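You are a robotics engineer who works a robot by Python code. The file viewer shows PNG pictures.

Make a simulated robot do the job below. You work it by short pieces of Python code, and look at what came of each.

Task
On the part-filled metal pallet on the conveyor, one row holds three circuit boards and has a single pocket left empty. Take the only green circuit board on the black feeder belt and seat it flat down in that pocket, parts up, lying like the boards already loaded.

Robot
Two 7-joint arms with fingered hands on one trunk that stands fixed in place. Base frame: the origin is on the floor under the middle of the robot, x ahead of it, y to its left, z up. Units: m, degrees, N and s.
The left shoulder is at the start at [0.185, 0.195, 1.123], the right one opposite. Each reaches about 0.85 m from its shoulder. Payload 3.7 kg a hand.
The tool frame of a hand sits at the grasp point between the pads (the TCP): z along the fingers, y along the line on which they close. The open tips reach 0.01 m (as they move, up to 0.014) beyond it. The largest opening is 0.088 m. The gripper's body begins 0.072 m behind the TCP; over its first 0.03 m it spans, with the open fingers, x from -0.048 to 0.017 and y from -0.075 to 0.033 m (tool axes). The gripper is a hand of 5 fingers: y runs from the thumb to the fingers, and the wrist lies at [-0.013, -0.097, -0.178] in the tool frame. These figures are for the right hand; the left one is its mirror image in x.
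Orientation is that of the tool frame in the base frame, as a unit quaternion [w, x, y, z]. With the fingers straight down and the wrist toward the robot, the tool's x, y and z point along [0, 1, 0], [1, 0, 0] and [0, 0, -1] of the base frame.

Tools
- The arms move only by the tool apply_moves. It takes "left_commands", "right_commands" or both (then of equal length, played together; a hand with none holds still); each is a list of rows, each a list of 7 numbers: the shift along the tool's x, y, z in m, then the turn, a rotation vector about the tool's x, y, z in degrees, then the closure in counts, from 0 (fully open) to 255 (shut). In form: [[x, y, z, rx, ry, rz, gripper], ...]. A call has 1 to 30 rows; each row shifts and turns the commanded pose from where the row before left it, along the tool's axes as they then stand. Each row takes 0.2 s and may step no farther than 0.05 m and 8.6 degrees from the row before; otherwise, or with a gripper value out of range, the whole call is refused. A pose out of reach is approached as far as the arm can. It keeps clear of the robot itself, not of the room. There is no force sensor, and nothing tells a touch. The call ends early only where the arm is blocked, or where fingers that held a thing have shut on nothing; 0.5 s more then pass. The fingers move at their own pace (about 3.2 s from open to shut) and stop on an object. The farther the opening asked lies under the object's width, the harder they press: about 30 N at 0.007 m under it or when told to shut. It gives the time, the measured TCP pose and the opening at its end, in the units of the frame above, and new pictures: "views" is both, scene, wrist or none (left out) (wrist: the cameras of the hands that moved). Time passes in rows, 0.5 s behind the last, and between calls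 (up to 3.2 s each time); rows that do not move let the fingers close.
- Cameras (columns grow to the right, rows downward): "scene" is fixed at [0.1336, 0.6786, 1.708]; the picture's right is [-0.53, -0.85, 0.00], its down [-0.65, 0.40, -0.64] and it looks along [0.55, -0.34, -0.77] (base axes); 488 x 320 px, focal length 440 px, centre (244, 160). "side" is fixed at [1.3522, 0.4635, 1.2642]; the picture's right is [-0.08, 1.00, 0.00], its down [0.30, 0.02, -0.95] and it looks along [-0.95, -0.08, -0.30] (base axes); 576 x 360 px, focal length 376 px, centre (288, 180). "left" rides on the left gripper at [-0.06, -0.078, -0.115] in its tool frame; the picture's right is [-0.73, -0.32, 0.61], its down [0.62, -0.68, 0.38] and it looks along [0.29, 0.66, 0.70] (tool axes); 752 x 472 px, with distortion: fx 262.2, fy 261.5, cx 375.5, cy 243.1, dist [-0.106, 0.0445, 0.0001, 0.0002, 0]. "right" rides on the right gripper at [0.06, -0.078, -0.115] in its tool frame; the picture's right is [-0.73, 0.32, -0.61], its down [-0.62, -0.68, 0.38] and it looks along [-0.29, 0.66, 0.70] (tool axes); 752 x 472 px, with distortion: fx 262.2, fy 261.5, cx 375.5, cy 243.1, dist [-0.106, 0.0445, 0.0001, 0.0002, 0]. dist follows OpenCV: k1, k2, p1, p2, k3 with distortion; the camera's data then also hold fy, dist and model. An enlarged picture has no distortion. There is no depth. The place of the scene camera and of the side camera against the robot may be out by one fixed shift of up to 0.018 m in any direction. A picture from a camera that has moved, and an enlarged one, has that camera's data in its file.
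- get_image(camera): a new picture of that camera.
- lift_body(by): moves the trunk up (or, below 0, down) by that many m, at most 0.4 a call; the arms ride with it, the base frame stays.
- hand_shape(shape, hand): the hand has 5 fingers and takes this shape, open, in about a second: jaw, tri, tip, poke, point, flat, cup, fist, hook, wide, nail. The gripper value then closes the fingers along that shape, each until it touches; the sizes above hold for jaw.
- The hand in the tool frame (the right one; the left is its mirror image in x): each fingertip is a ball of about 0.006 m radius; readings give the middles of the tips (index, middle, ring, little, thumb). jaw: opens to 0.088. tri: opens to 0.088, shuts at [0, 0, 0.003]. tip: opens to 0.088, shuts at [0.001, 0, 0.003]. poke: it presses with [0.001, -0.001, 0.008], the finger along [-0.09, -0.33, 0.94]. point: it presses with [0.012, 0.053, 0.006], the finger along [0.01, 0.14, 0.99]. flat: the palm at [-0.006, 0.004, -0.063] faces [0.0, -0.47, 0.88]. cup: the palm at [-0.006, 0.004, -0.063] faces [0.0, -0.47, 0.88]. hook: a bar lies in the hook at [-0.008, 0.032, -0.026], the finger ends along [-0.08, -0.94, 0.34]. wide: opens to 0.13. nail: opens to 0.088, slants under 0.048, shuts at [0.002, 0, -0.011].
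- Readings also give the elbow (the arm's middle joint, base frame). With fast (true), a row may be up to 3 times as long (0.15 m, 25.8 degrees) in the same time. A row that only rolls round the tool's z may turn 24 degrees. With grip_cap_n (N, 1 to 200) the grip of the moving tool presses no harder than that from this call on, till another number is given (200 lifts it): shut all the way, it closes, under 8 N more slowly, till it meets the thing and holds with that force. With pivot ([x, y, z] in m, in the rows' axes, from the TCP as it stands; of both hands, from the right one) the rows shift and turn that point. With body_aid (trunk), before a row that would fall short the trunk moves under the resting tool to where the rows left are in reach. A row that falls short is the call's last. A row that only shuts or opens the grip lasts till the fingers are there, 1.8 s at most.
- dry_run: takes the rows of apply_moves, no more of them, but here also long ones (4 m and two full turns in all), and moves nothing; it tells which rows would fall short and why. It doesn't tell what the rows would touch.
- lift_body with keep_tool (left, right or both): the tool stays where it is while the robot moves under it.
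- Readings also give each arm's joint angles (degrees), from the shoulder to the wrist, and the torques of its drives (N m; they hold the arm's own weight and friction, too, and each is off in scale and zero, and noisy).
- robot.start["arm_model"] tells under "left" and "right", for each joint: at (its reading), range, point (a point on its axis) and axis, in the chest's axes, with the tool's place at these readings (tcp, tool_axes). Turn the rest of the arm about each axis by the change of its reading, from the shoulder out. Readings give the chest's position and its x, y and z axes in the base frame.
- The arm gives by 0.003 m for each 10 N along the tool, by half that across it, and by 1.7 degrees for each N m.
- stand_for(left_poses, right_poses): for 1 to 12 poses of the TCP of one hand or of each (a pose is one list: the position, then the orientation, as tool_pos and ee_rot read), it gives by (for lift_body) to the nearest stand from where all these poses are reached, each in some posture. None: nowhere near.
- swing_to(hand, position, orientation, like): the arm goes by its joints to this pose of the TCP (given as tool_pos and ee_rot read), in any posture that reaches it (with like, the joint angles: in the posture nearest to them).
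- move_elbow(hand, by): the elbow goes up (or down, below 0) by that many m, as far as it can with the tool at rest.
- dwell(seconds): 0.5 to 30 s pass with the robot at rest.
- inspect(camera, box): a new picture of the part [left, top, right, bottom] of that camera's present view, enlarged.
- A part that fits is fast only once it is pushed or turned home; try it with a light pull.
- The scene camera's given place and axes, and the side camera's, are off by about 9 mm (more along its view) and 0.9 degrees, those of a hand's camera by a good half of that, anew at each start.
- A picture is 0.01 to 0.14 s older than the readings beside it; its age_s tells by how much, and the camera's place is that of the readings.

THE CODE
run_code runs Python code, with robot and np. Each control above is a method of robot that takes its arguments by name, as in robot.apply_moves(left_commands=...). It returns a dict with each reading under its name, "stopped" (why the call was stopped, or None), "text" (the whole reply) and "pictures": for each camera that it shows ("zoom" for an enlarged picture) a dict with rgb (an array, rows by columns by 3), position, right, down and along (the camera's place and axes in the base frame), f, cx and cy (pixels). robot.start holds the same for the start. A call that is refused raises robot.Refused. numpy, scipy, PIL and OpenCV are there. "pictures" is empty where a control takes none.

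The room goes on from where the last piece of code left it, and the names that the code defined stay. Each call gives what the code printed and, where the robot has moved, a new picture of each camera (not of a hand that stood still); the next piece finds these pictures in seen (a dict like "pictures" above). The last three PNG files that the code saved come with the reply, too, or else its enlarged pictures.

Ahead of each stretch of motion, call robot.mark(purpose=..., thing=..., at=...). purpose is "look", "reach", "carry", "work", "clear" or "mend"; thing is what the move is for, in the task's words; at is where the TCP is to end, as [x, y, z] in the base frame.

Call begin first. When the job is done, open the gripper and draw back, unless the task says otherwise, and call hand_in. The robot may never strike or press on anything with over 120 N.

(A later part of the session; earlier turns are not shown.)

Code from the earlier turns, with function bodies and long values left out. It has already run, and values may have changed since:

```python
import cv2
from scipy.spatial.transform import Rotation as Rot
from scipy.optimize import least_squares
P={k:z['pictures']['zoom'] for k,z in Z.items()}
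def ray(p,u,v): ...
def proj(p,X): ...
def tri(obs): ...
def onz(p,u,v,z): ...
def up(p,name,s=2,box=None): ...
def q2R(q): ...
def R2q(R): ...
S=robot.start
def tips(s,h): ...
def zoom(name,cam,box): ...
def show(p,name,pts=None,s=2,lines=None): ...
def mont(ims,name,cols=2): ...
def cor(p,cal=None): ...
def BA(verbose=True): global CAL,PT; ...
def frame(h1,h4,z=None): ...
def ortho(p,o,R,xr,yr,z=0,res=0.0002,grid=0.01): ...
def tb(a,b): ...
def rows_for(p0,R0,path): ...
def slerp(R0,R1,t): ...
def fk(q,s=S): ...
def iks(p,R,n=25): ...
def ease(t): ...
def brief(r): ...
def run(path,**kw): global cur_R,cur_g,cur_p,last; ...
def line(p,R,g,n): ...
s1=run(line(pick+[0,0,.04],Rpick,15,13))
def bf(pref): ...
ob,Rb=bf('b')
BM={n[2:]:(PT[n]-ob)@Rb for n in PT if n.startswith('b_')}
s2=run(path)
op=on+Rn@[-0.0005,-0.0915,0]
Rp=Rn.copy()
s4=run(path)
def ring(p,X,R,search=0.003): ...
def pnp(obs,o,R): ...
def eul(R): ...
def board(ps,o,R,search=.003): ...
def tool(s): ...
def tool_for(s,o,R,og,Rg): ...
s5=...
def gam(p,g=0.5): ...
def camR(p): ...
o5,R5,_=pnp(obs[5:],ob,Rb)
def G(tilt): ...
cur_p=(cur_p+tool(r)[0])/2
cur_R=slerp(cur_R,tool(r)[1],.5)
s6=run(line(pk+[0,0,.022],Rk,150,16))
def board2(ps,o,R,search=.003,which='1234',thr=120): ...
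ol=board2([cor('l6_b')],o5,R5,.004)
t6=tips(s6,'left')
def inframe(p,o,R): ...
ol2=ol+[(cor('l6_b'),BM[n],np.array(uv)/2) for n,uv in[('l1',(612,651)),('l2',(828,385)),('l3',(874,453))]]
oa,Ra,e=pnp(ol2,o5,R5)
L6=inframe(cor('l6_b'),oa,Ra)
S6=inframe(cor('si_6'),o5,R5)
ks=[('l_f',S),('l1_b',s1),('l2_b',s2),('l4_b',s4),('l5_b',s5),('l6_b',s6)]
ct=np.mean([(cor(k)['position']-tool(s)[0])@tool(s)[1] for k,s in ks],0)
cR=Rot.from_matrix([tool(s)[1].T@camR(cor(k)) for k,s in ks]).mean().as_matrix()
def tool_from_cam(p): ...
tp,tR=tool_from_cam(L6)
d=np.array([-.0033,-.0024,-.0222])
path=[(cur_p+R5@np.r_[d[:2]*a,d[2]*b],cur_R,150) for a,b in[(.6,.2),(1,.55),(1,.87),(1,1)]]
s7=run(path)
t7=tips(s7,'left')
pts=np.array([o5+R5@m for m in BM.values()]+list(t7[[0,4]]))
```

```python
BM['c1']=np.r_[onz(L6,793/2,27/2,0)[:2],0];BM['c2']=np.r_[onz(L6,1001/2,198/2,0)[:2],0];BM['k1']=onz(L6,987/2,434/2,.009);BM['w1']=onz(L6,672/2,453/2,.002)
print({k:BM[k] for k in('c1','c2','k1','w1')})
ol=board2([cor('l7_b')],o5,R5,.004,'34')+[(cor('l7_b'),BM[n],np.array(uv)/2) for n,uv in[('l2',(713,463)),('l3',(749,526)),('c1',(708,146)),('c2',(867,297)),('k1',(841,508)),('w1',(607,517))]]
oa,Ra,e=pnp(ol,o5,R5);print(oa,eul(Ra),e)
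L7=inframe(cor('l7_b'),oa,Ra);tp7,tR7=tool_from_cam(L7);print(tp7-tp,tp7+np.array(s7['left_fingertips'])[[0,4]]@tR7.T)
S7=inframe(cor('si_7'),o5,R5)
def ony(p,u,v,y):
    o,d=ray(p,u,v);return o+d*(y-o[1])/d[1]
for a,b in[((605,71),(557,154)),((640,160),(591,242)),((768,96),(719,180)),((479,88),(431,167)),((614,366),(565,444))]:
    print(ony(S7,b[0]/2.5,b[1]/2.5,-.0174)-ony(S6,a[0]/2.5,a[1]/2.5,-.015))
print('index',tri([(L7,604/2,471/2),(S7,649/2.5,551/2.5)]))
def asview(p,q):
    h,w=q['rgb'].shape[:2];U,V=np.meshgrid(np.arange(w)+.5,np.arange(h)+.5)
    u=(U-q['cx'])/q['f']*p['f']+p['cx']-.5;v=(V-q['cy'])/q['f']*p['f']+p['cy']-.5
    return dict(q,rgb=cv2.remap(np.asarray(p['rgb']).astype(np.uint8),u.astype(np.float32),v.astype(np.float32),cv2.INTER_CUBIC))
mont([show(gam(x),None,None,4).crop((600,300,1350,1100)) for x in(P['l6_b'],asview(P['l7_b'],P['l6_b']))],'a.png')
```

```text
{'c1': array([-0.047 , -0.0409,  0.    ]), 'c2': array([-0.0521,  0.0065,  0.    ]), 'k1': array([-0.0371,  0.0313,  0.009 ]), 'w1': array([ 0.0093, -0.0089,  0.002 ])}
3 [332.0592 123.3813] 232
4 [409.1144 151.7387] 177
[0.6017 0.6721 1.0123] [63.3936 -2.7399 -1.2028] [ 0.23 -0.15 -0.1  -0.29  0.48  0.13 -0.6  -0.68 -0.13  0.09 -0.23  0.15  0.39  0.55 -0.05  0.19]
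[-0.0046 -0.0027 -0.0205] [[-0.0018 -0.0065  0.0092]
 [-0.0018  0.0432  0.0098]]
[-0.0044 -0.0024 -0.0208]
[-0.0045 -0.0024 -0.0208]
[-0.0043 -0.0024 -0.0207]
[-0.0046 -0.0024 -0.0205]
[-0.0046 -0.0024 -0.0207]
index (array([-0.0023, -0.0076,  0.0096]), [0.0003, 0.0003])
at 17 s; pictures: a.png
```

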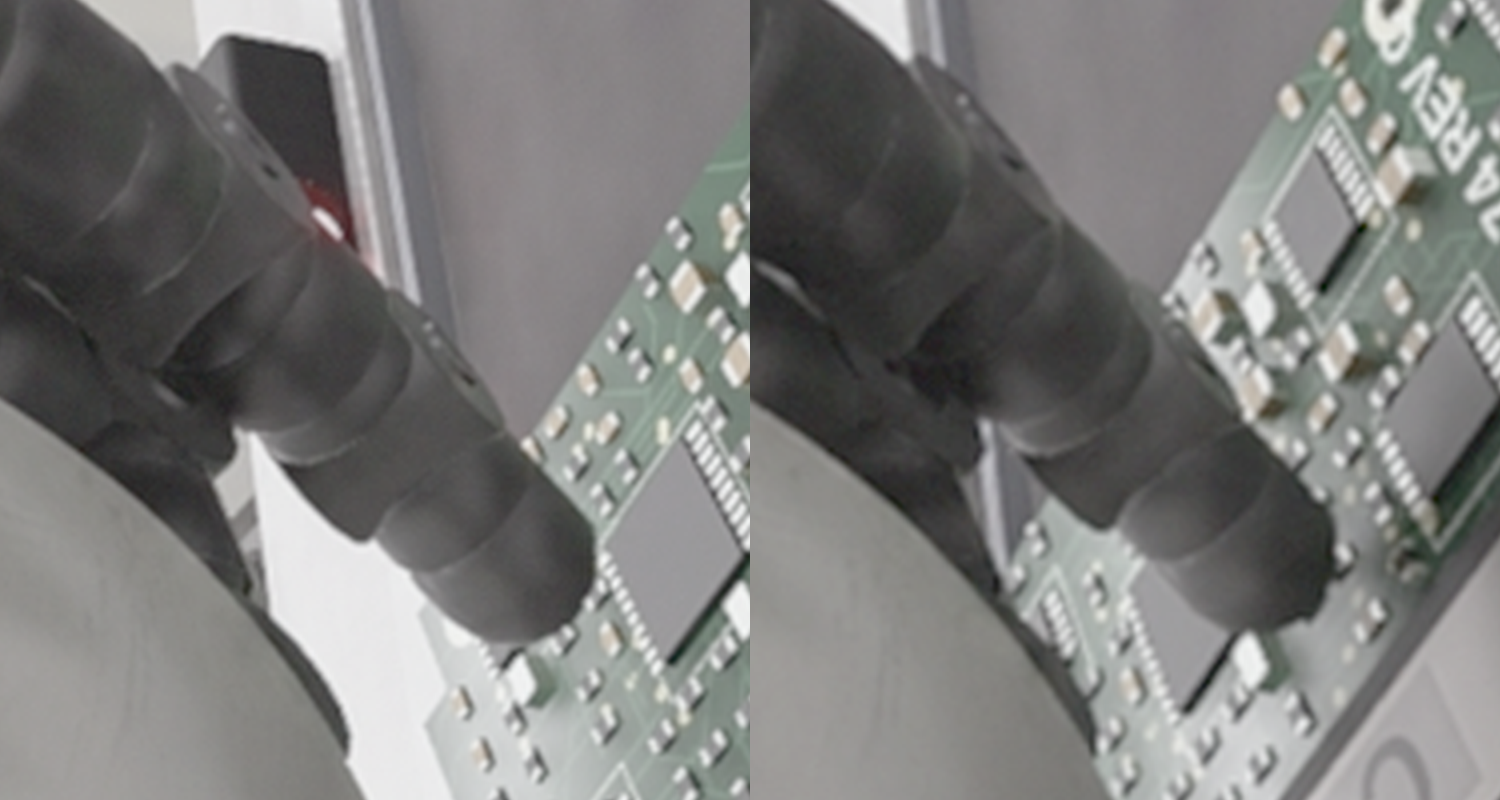

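```python
D=R5@Rot.from_euler('x',-5,degrees=True).as_matrix()@R5.T
piv=cur_p+cur_R@[0,0,.003]
pn=piv+R5@[-.0005,.0018,.0017]+D@(cur_p-piv);Rn_=D@cur_R
Rl=Rp@R5.T@Rn_;pl=op+Rp@R5.T@(pn-o5)
r=robot.dry_run(left_commands=rows_for(cur_p,cur_R,[(pn,Rn_,150),(pn+[0,0,.045],Rn_,150),(pl+[0,0,.2],Rl,150),(pl,Rl,150)]));print(r['text'])
if r['text'].startswith('every row'):
    s8=run([((cur_p+pn)/2,slerp(cur_R,Rn_,.5),150),(pn,Rn_,150),(pn,Rn_,150),(pn,Rn_,255)],grip_cap_n=7)
    zoom('l8_b','left',[345,165,475,355]);zoom('si_8','side',[375,150,471,210])
    ob8=board2([cor('si_8')],o5,R5,.006)
    t8=tips(s8,'left');print((t8-o5)@R5)
    pts=np.array([o5+R5@m for m in BM.values()]+list(t8[[0,4]]))
    show(gam(cor('l8_b'),.6),'a.png',pts,2);show(gam(cor('si_8'),.7),'b.png',pts,2.5)
```

```text
every row is in reach
left fingertips at the last pose, as now bent (base frame): [[0.789, 0.3, 0.86], [0.76, 0.315, 0.9], [0.765, 0.325, 0.912], [0.769, 0.332, 0.92], [0.754, 0.334, 0.857]]
stopped None
clock 19.3
left_tool_pos [0.5819, 0.6779, 1.0242]
left_ee_rot [-0.065, 0.827, 0.517, 0.209]
left_width 0.0186
left_shape tip
left_fingertips [[-0.0004, 0.0135, 0.0029], [0.0074, -0.003, -0.0442], [0.0205, -0.0054, -0.052], [0.0305, -0.0073, -0.0565], [0.0004, -0.0154, 0.0023]]
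left_joint angles [8.2, 81.3, 42.2, 72.7, 95.7, -64.5, -60.0]
left_joint torques [7.52, 18.83, 7.44, 2.03, 0.17, 0.66, -0.1]
left_elbow [0.1954, 0.5266, 1.0863]
left joints allow a turn about the tool's z of [80.0, -220.0]
chest position [0.1678, 0.0, 1.1324]
err [-0.001   0.      0.0003] [ 0.0467 -0.0867  0.3024]
1 [410.7918 261.7388] 178
2 [370.3465 288.5343] 149
3 [147.2627 255.4011] 162
4 [130.1216 222.0102] 156
[[-0.0043  0.0063  0.011 ]
 [-0.0145  0.0267  0.0561]
 [-0.0053  0.0301  0.068 ]
 [ 0.0023  0.0326  0.0757]
 [-0.0036  0.0352  0.0095]]
at 19 s; pictures: scene, left, side, a.png, b.png
```

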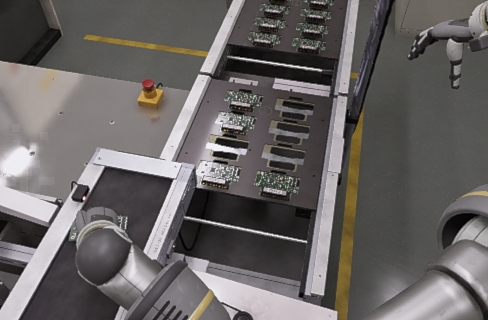

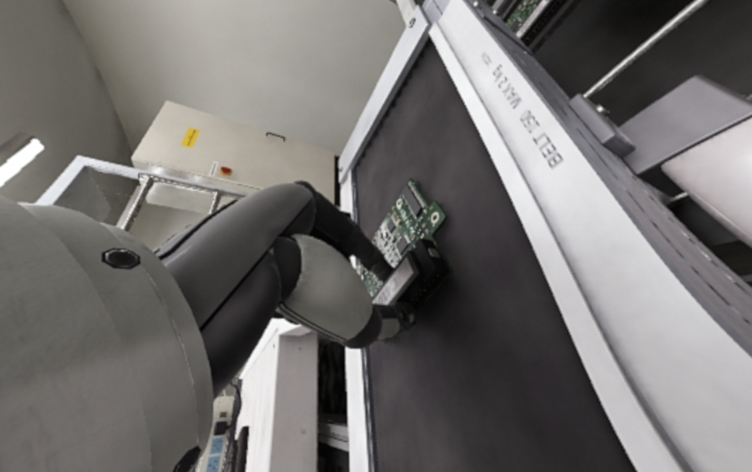

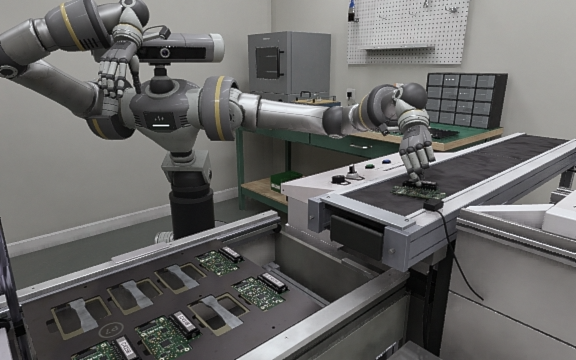

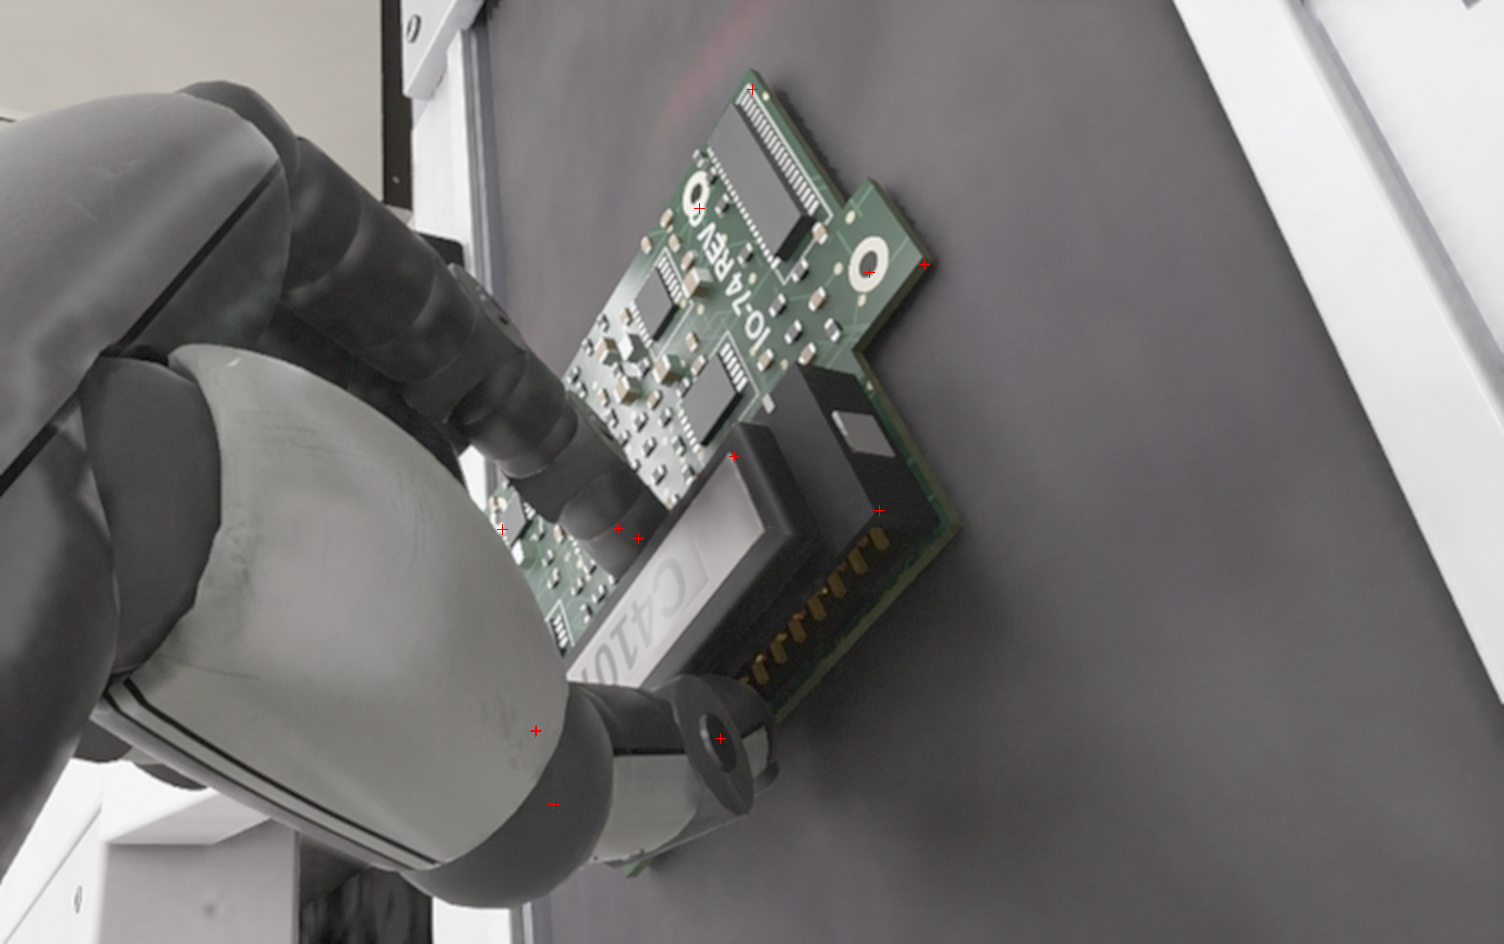

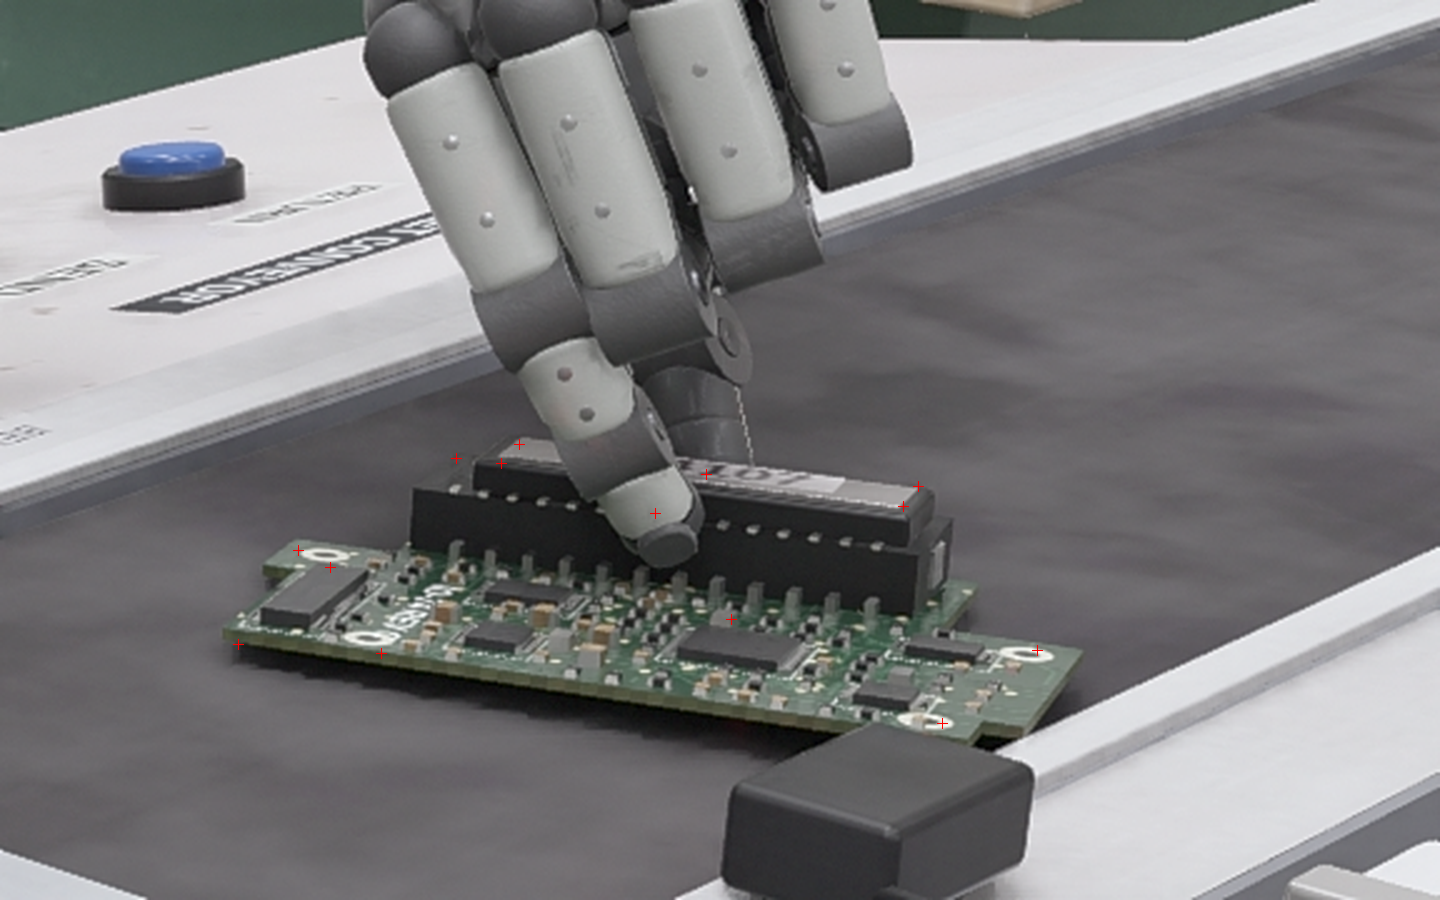

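```python
robot.mark(purpose='carry',thing='green circuit board to the empty pocket',at=[float(a) for a in pl])
path=[(cur_p+Rb@[x,0,z],cur_R,255) for x,z in[(0,.001),(0,.003),(-.001,.006),(-.002,.010),(-.004,.014),(-.006,.018),(-.008,.020)]]
s9=run(path)
zoom('l9_b','left',[345,165,475,355]);zoom('si_9','side',[375,145,471,205])
mont([show(gam(P[k],.6),None,None,2).crop((400,0,1100,944)) for k in('l8_b','l9_b')],'a.png');show(gam(cor('si_9'),.7),'b.png',None,2.5)
```

```text
stopped None
clock 21.0
left_tool_pos [0.5776, 0.6715, 1.0438]
left_ee_rot [-0.066, 0.826, 0.519, 0.21]
left_width 0.0179
left_shape tip
left_fingertips [[-0.0004, 0.0133, 0.0022], [0.0068, -0.0019, -0.0497], [0.0211, -0.004, -0.055], [0.0309, -0.0045, -0.0591], [0.0004, -0.0154, 0.0023]]
left_joint angles [9.1, 81.3, 44.7, 74.2, 93.8, -67.5, -58.0]
left_joint torques [7.64, 18.71, 7.11, 2.28, 0.18, 0.6, -0.06]
left_elbow [0.1965, 0.5282, 1.0911]
left joints allow a turn about the tool's z of [110.0, -220.0]
chest position [0.1678, 0.0, 1.1324]
err [-0.0005  0.     -0.0001] [0.1373 0.0767 0.0701]
at 21 s; pictures: scene, left, side, a.png, b.png
```

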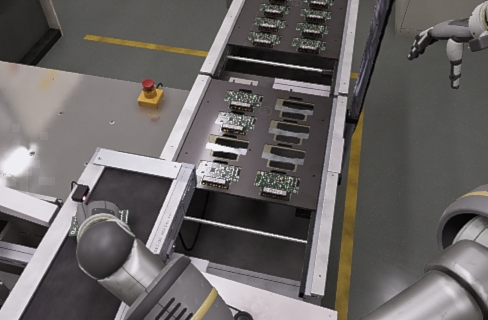

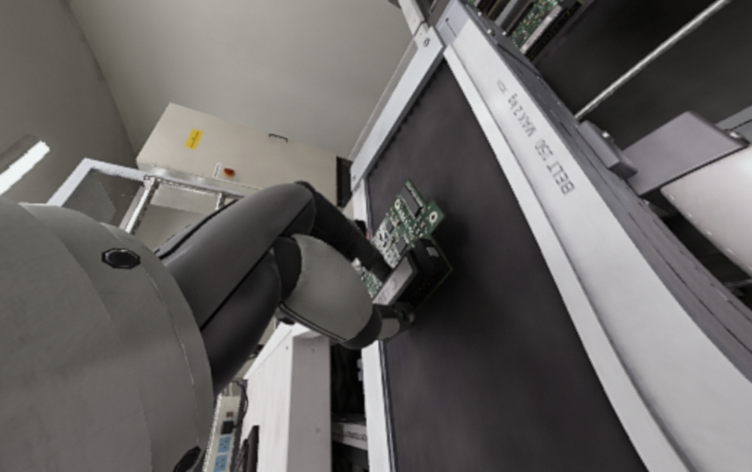

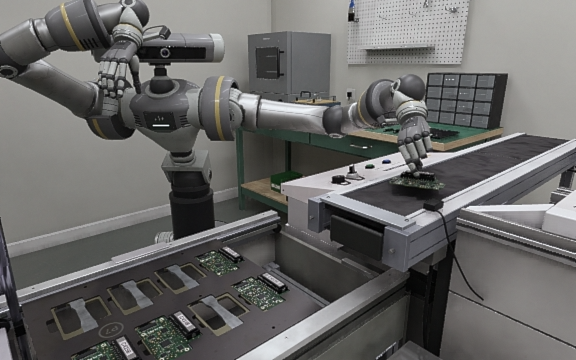

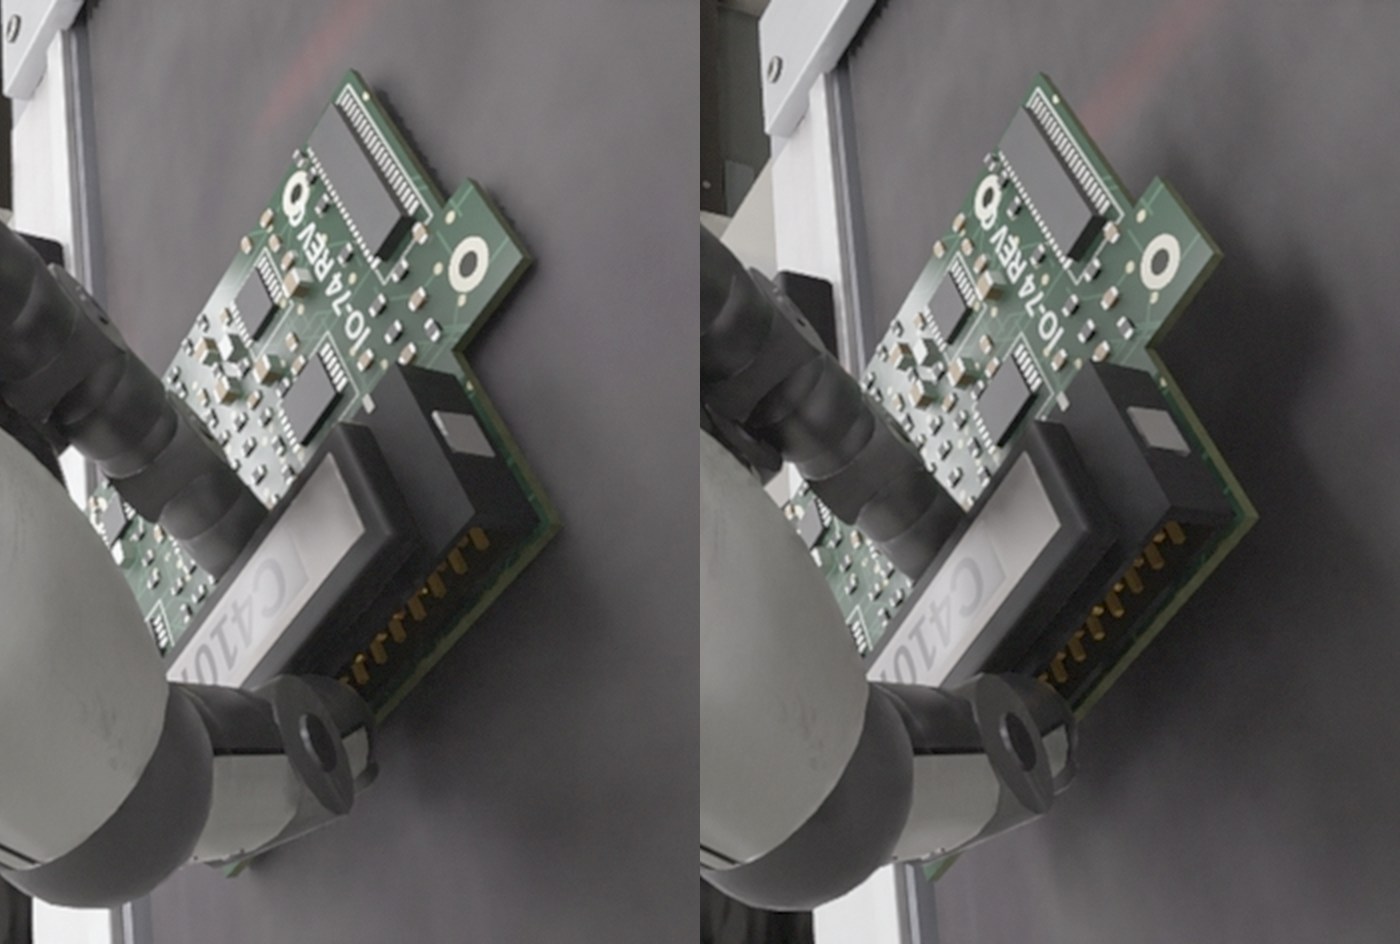

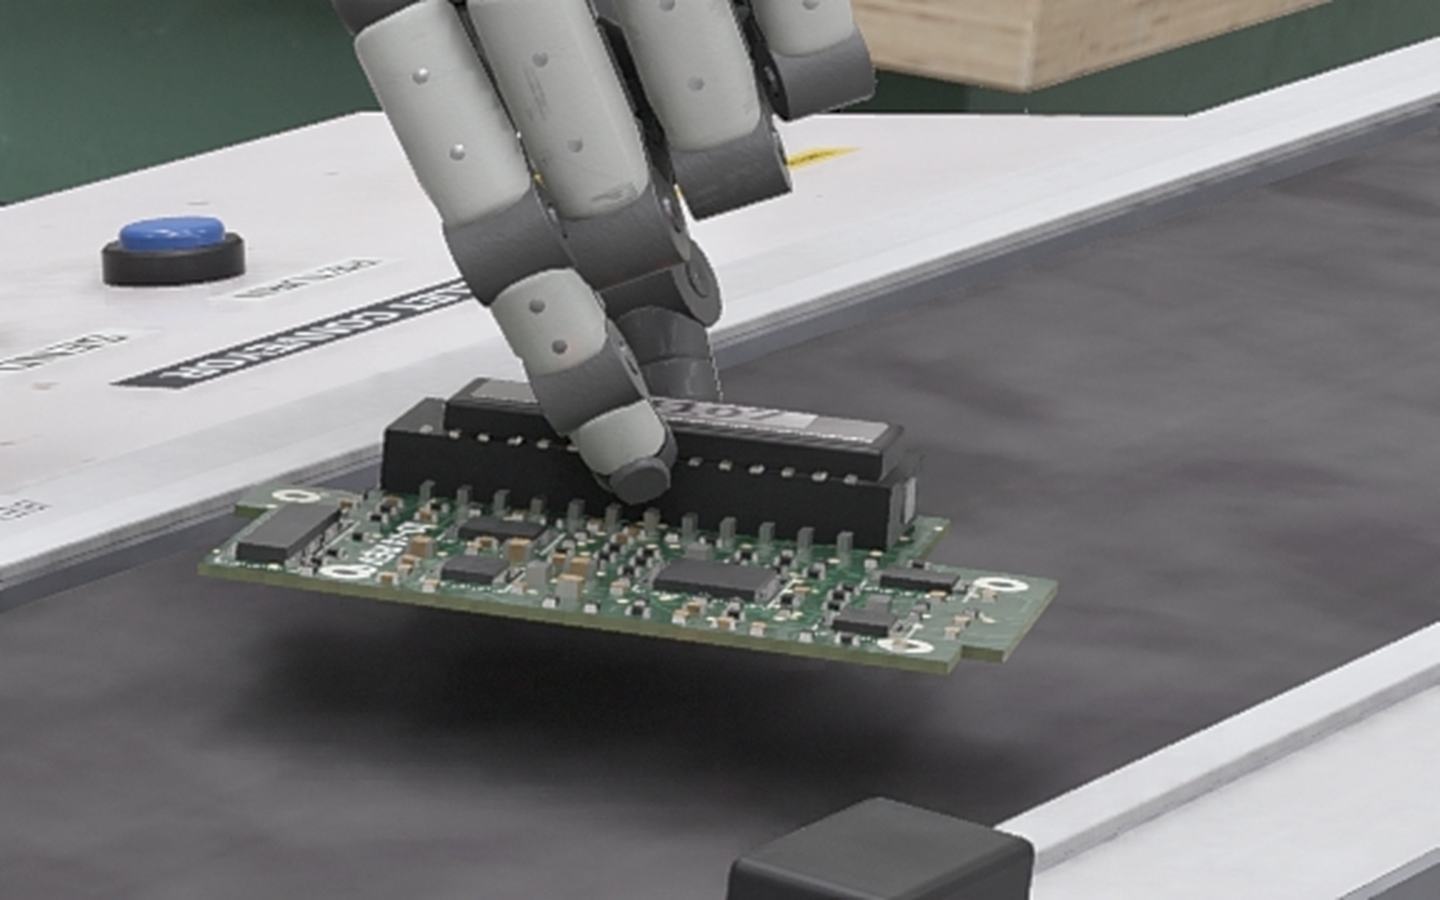

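```python
oo=o5+tool(s9)[0]-tool(s8)[0]
osd=[(cor('si_9'),BM[n],np.array(uv)/2.5) for n,uv in[('h1',(1000,584)),('h2',(905,647)),('h3',(346,571)),('h4',(296,496))]]
ol=[(cor('l9_b'),BM[n],(np.array(uv)+[-300,0])/2) for n,uv in[('h3',(988,193)),('h4',(1161,262)),('l2',(1028,451)),('l3',(1061,524)),('c1',(1042,71)),('c2',(1216,252)),('k1',(1172,508))]]
def pnp2(ol,osd,o,R,sig=.0015):
    # hand camera may be shifted/turned a little against the fixed ones
    def f(x):
        R2=R@Rot.from_rotvec(x[3:6]).as_matrix();R3=Rot.from_rotvec(x[9:12]).as_matrix()@R2
        return np.concatenate([(proj(p,o+x[:3]+R2@m)[0]-uv)/.4 for p,m,uv in osd]+[(proj(p,o+x[:3]+x[6:9]+R3@m)[0]-uv)/.4 for p,m,uv in ol]+[x[6:9]/sig,x[9:12]/.003])
    r=least_squares(f,np.zeros(12),x_scale=.01);return o+r.x[:3],R@Rot.from_rotvec(r.x[3:6]).as_matrix(),r.fun.round(1)
o9,R9,e=pnp2(ol,osd,oo,R5);print(o9,eul(R9),e);print((tips(s9,'left')[[0,4]]-o9)@R9)
hp,hR=tool_for(s9,o9,R9,op+[0,0,.022],Rp);print(hp,Rot.from_matrix(hR@cur_R.T).as_rotvec(degrees=True))
dirh=(hp-cur_p)*[1,1,0];dirh/=np.linalg.norm(dirh);print(dirh)
s10=run(line(cur_p+np.array([.56,-.83,0])*.085+[0,0,.007],slerp(cur_R,hR,.25),255,8))
zoom('l10_b','left',[345,165,475,355]);zoom('si_10','side',[350,145,446,205])
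def track(pa,pb,uvs,win=21):
    g=lambda p:cv2.cvtColor(gam(p,.7)['rgb'],cv2.COLOR_RGB2GRAY).astype(np.float32)
    def n(a):
        a=a-cv2.GaussianBlur(a,(0,0),4);return np.clip(128+40*a/np.sqrt(cv2.GaussianBlur(a*a,(0,0),6)+25),0,255).astype(np.uint8)
    q,st,er=cv2.calcOpticalFlowPyrLK(n(g(pa)),n(g(pb)),np.array(uvs,np.float32)-.5,None,winSize=(win,win),maxLevel=2)
    return q+.5
uv9=np.array([a[2] for a in ol])
print((track(P['l9_b'],P['l8_b'],uv9)-uv9).T);print((track(P['l9_b'],P['l10_b'],uv9)-uv9).T)
mont([show(gam(P[k],.6),None,None,2).crop((400,0,1100,944)) for k in('l9_b','l10_b')],'a.png');show(gam(cor('si_10'),.7),'b.png',None,2.5)
```

```text
[0.5985 0.6682 1.0312] [62.8296 -1.4209 -2.5137] [ 1.4  1.  -1.4 -1.1 -0.8  0.5  0.8 -0.5  1.   0.5 -0.1 -2.4 -2.2 -0.1  0.8  0.9 -0.8  1.3  0.7  1.1  0.6 -1.1 -0.5 -0.8  1.5 -0.3 -0.2 -2.2]
[[-0.0057  0.0061  0.0123]
 [-0.0051  0.0348  0.0107]]
[0.7697 0.3153 0.8841] [  0.4827   2.9599 -17.6287]
[ 0.4738 -0.8806 -0.    ]
stopped None
clock 23.1
left_tool_pos [0.6251, 0.602, 1.0512]
left_ee_rot [-0.059, 0.846, 0.487, 0.209]
left_width 0.0179
left_shape tip
left_fingertips [[-0.0004, 0.0133, 0.0022], [0.0068, -0.0019, -0.0497], [0.0211, -0.004, -0.055], [0.0309, -0.0045, -0.0591], [0.0004, -0.0154, 0.0023]]
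left_joint angles [7.4, 88.2, 36.9, 81.7, 98.8, -59.7, -50.0]
left_joint torques [8.37, 17.83, 7.88, 0.63, 0.17, 0.74, -0.15]
left_elbow [0.2097, 0.5309, 1.1224]
left joints allow a turn about the tool's z of [120.0, -200.0]
chest position [0.1678, 0.0001, 1.1324]
err [-0.0006  0.0011  0.0003] [-0.2181  0.0498 -0.1253]
[[ 4.1313  4.2265  2.1139  1.9919  5.1718  4.3497  2.2129]
 [-1.8369  1.2117  0.6904  1.9193 -1.6663  2.0208  3.2134]]
[[ 5.5366 -0.0359 -0.2032 -0.0536 -0.1105  0.2842 -0.2824]
 [11.9497 -0.0349  0.0947  0.1034  1.0669 -0.7361 -0.0204]]
at 23 s; pictures: scene, left, side, a.png, b.png
```

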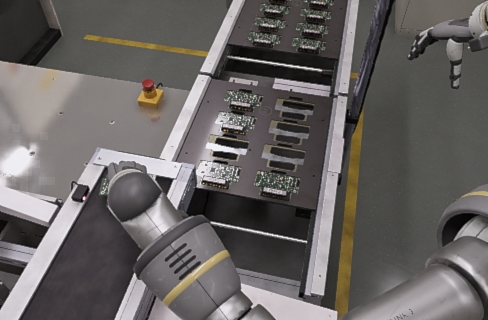

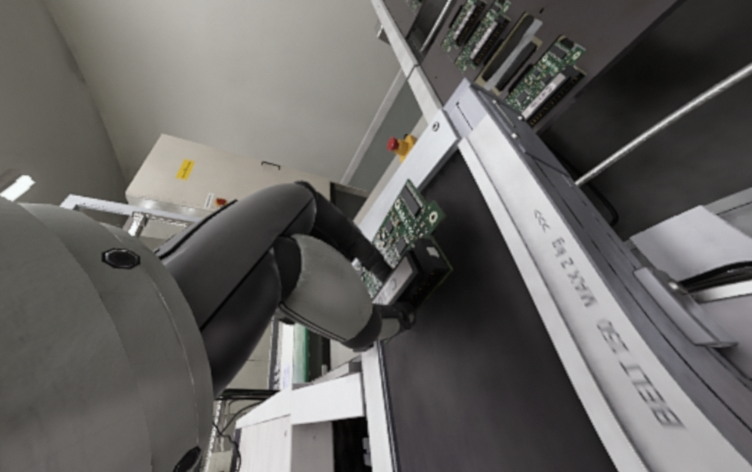

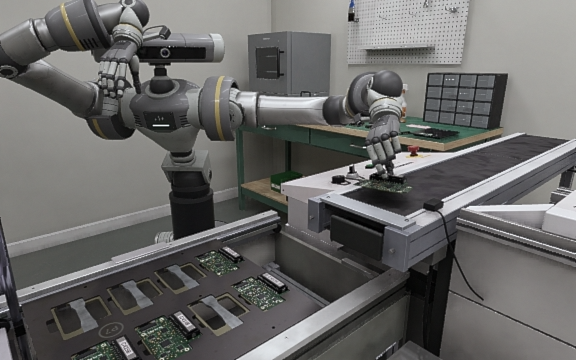

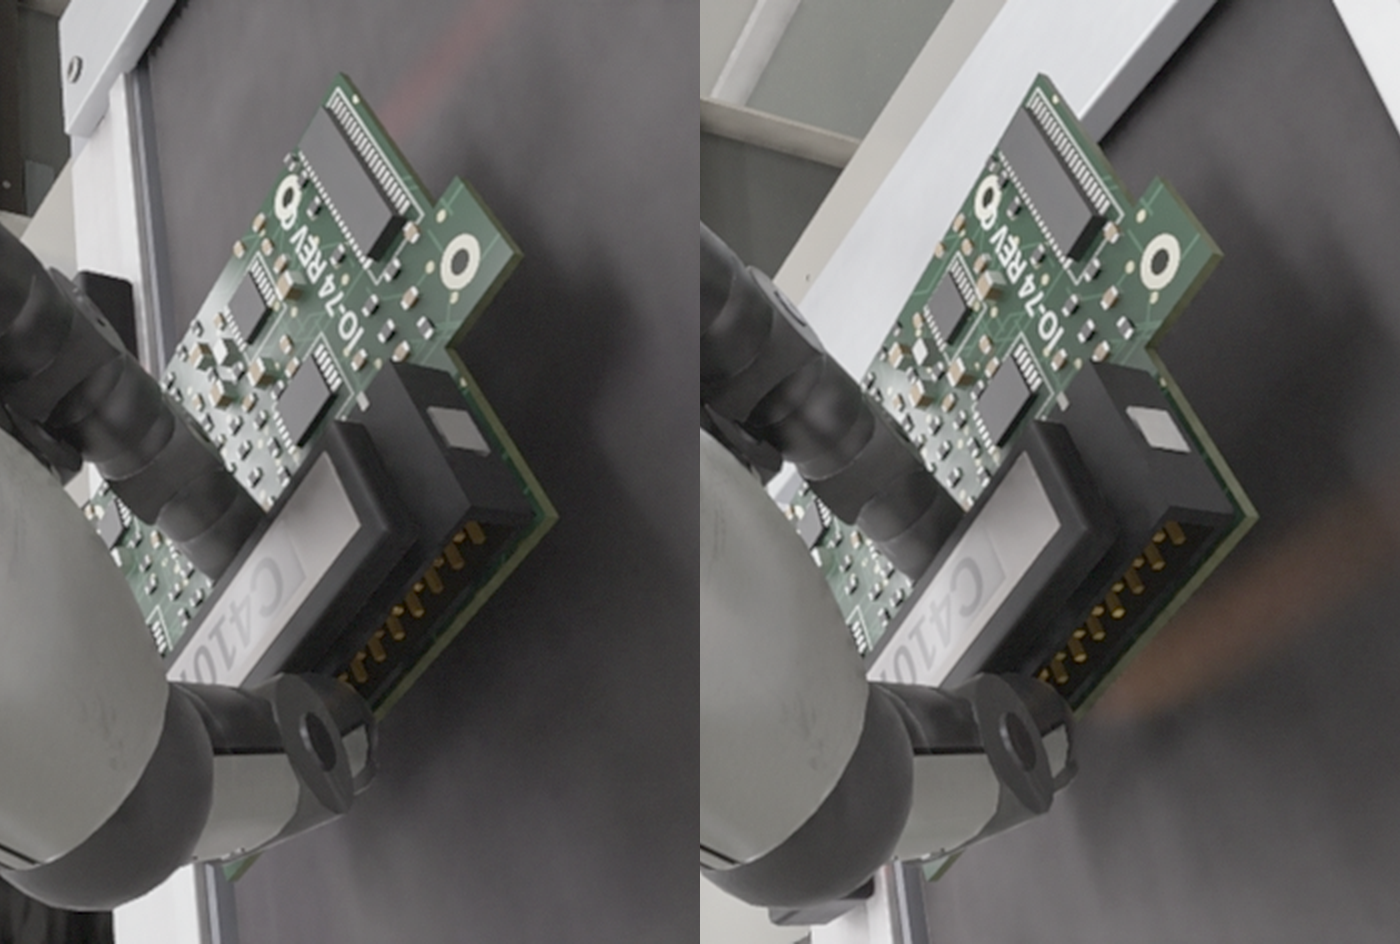

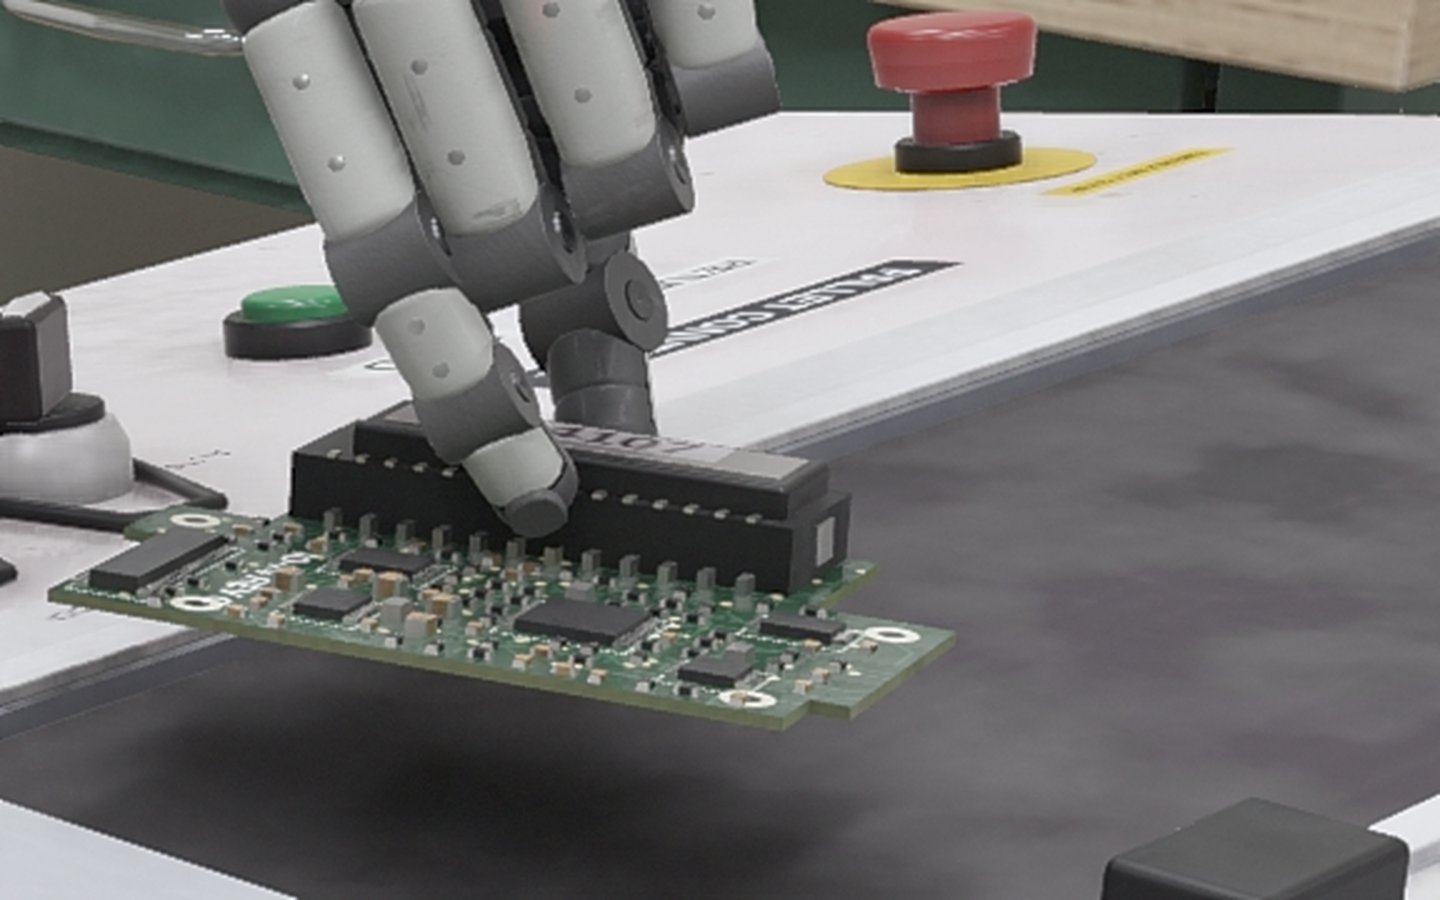

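```python
print('knob',tri([(cor('S_left'),446,426),(cor('S_side'),338.5,177),(cor('S_scene'),243,318)]))
a=cur_p.copy();dirh=(hp-a)*[1,1,0];dirh/=np.linalg.norm(dirh)
corner=np.r_[hp[:2],a[2]+.022]
t=np.linspace(0,1,200)[:,None]
A_=corner-dirh*.10;B_=hp+[0,0,.07];M_=np.r_[(a[:2]*.7+A_[:2]*.3),A_[2]]
poly=np.concatenate([(1-t)**2*a+2*t*(1-t)*M_+t*t*A_,(1-t)**2*A_+2*t*(1-t)*corner+t*t*B_,B_+(hp-B_)*t])
sl=np.r_[0,np.cumsum(np.linalg.norm(np.diff(poly,axis=0),axis=1))]
n=26;path=[]
for u in ease(np.arange(1,n+1)/n):
    p=np.array([np.interp(u*sl[-1],sl,poly[:,i]) for i in range(3)]);path.append((p,slerp(cur_R,hR,u),255))
def dbelt(X):
    X=np.atleast_2d(X);d=X[:,:2]-[.66,.449];c=np.c_[d@[.77,-.64],d@[.64,.77],X[:,2]]
    return np.linalg.norm(c-np.clip(c,[-2,0,.93],[.005,.23,1.022]),axis=1).min()
q=np.array(s10['left_joint angles'])
for p,R,_ in path:
    q0=q.copy()
    def f(q):
        a,b,_=fk(q);return np.r_[(a-p)*10,Rot.from_matrix(R.T@b).as_rotvec(),(q-q0)*1e-4]
    q=least_squares(f,q0).x;J=fk(q)[2];w,e=J[5],J[3]
    print(p,'elbow',e.round(3),'wrist %.3f fore %.3f cam %.3f palm %.3f tcp %.3f'%(dbelt(w),dbelt(w+(e-w)*np.linspace(.25,.8,9)[:,None]),dbelt(p+R@ct),dbelt(p+R@[.02,-.04,-.1]),dbelt(p)))
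print(robot.dry_run(left_commands=rows_for(cur_p,cur_R,path))['text'])
```

```text
knob (array([0.355 , 0.5237, 0.9624]), [0.0033, 0.0027, 0.003])
[0.6266 0.5992 1.0516] elbow [0.211 0.528 1.124] wrist 0.186 fore 0.171 cam 0.108 palm 0.124 tcp 0.030
[0.6291 0.5942 1.0533] elbow [0.212 0.528 1.127] wrist 0.188 fore 0.173 cam 0.110 palm 0.126 tcp 0.031
[0.6332 0.5861 1.0558] elbow [0.214 0.528 1.131] wrist 0.191 fore 0.177 cam 0.113 palm 0.129 tcp 0.034
[0.6387 0.5751 1.0586] elbow [0.217 0.527 1.138] wrist 0.194 fore 0.181 cam 0.117 palm 0.132 tcp 0.037
[0.6456 0.5615 1.0616] elbow [0.221 0.527 1.146] wrist 0.197 fore 0.186 cam 0.121 palm 0.135 tcp 0.040
[0.6536 0.5456 1.0643] elbow [0.226 0.525 1.156] wrist 0.200 fore 0.192 cam 0.126 palm 0.138 tcp 0.042
[0.6627 0.5276 1.0668] elbow [0.233 0.523 1.167] wrist 0.203 fore 0.198 cam 0.131 palm 0.140 tcp 0.045
[0.6726 0.5078 1.0689] elbow [0.241 0.52  1.18 ] wrist 0.206 fore 0.204 cam 0.136 palm 0.142 tcp 0.047
[0.6833 0.4866 1.0705] elbow [0.251 0.515 1.193] wrist 0.208 fore 0.211 cam 0.141 palm 0.144 tcp 0.049
[0.6946 0.4642 1.0717] elbow [0.262 0.509 1.207] wrist 0.211 fore 0.217 cam 0.146 palm 0.145 tcp 0.051
[0.7064 0.4409 1.0725] elbow [0.276 0.502 1.22 ] wrist 0.214 fore 0.223 cam 0.152 palm 0.146 tcp 0.062
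[0.7184 0.4171 1.0729] elbow [0.29  0.493 1.233] wrist 0.216 fore 0.229 cam 0.158 palm 0.148 tcp 0.079
[0.7306 0.393  1.0724] elbow [0.306 0.482 1.244] wrist 0.219 fore 0.234 cam 0.163 palm 0.153 tcp 0.099
[0.7425 0.3693 1.0671] elbow [0.322 0.471 1.253] wrist 0.216 fore 0.235 cam 0.167 palm 0.157 tcp 0.119
[0.7531 0.3483 1.0547] elbow [0.338 0.461 1.257] wrist 0.209 fore 0.230 cam 0.169 palm 0.159 tcp 0.136
[0.761  0.3326 1.0357] elbow [0.352 0.452 1.257] wrist 0.197 fore 0.220 cam 0.167 palm 0.155 tcp 0.150
[0.7659 0.3228 1.0131] elbow [0.363 0.447 1.253] wrist 0.181 fore 0.205 cam 0.162 palm 0.149 tcp 0.160
[0.7685 0.3177 0.99  ] elbow [0.371 0.443 1.248] wrist 0.164 fore 0.190 cam 0.156 palm 0.141 tcp 0.166
[0.7696 0.3156 0.9679] elbow [0.379 0.441 1.241] wrist 0.148 fore 0.175 cam 0.151 palm 0.135 tcp 0.168
[0.7697 0.3153 0.9476] elbow [0.384 0.44  1.234] wrist 0.133 fore 0.162 cam 0.148 palm 0.130 tcp 0.168
[0.7697 0.3153 0.9296] elbow [0.39  0.438 1.228] wrist 0.122 fore 0.150 cam 0.147 palm 0.128 tcp 0.168
[0.7697 0.3153 0.9141] elbow [0.394 0.437 1.222] wrist 0.113 fore 0.141 cam 0.146 palm 0.128 tcp 0.169
[0.7697 0.3153 0.9015] elbow [0.398 0.435 1.217] wrist 0.107 fore 0.133 cam 0.145 palm 0.127 tcp 0.171
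[0.7697 0.3153 0.8921] elbow [0.401 0.434 1.213] wrist 0.103 fore 0.128 cam 0.144 palm 0.127 tcp 0.173
[0.7697 0.3153 0.8862] elbow [0.403 0.433 1.21 ] wrist 0.101 fore 0.125 cam 0.144 palm 0.127 tcp 0.174
[0.7697 0.3153 0.8841] elbow [0.404 0.433 1.209] wrist 0.100 fore 0.124 cam 0.144 palm 0.127 tcp 0.174
every row is in reach
left fingertips at the last pose, as now bent (base frame): [[0.78, 0.307, 0.882], [0.757, 0.31, 0.933], [0.762, 0.32, 0.943], [0.767, 0.326, 0.95], [0.759, 0.327, 0.881]]
at 23 s; pictures: scene, side
```

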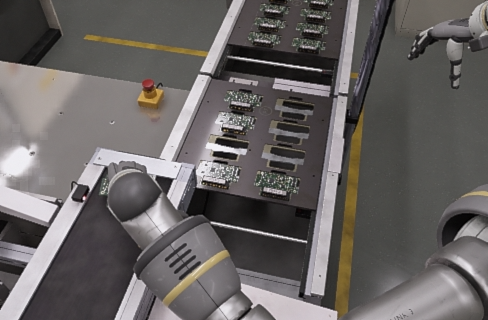

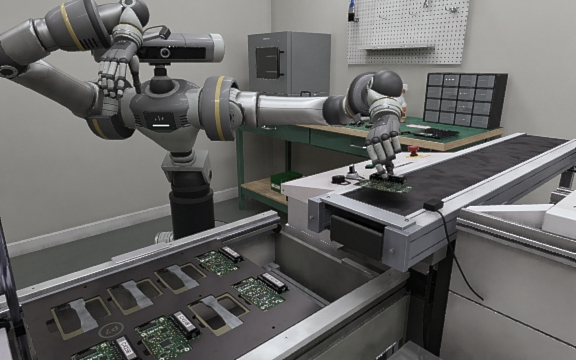

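```python
zoom('r_ref','right',[135,85,305,190]);zoom('si_ref','side',[175,275,271,335])
s11=run(path)
zoom('l11_b','left',[345,165,475,355]);zoom('l11_w','left',[335,120,560,440]);zoom('si_11','side',[175,275,271,335]);zoom('r_11','right',[180,100,280,175])
show(gam(P['l11_w'],.7),'a.png',None,2);show(gam(P['si_11'],.7),'b.png',None,2.5);show(gam(P['r_11'],.8),'c.png',None,2)
```

```text
stopped None
clock 28.6
left_tool_pos [0.7694, 0.3158, 0.8837]
left_ee_rot [-0.047, 0.899, 0.386, 0.2]
left_width 0.0179
left_shape tip
left_fingertips [[-0.0004, 0.0133, 0.0022], [0.0068, -0.0019, -0.0497], [0.0211, -0.004, -0.055], [0.0309, -0.0045, -0.0591], [0.0004, -0.0154, 0.0023]]
left_joint angles [-35.8, 130.8, 33.6, 89.4, 86.0, -11.5, -3.8]
left_joint torques [16.6, 5.12, 6.71, -2.36, -0.14, 0.67, -0.11]
left_elbow [0.4044, 0.435, 1.2028]
left joints allow a turn about the tool's z of [0.0, 0.0]
chest position [0.1681, 0.0, 1.1321]
err [-0.0003  0.0005 -0.0004] [-0.1578  0.1308 -0.3256]
at 29 s; pictures: scene, left, side, a.png, b.png, c.png
```

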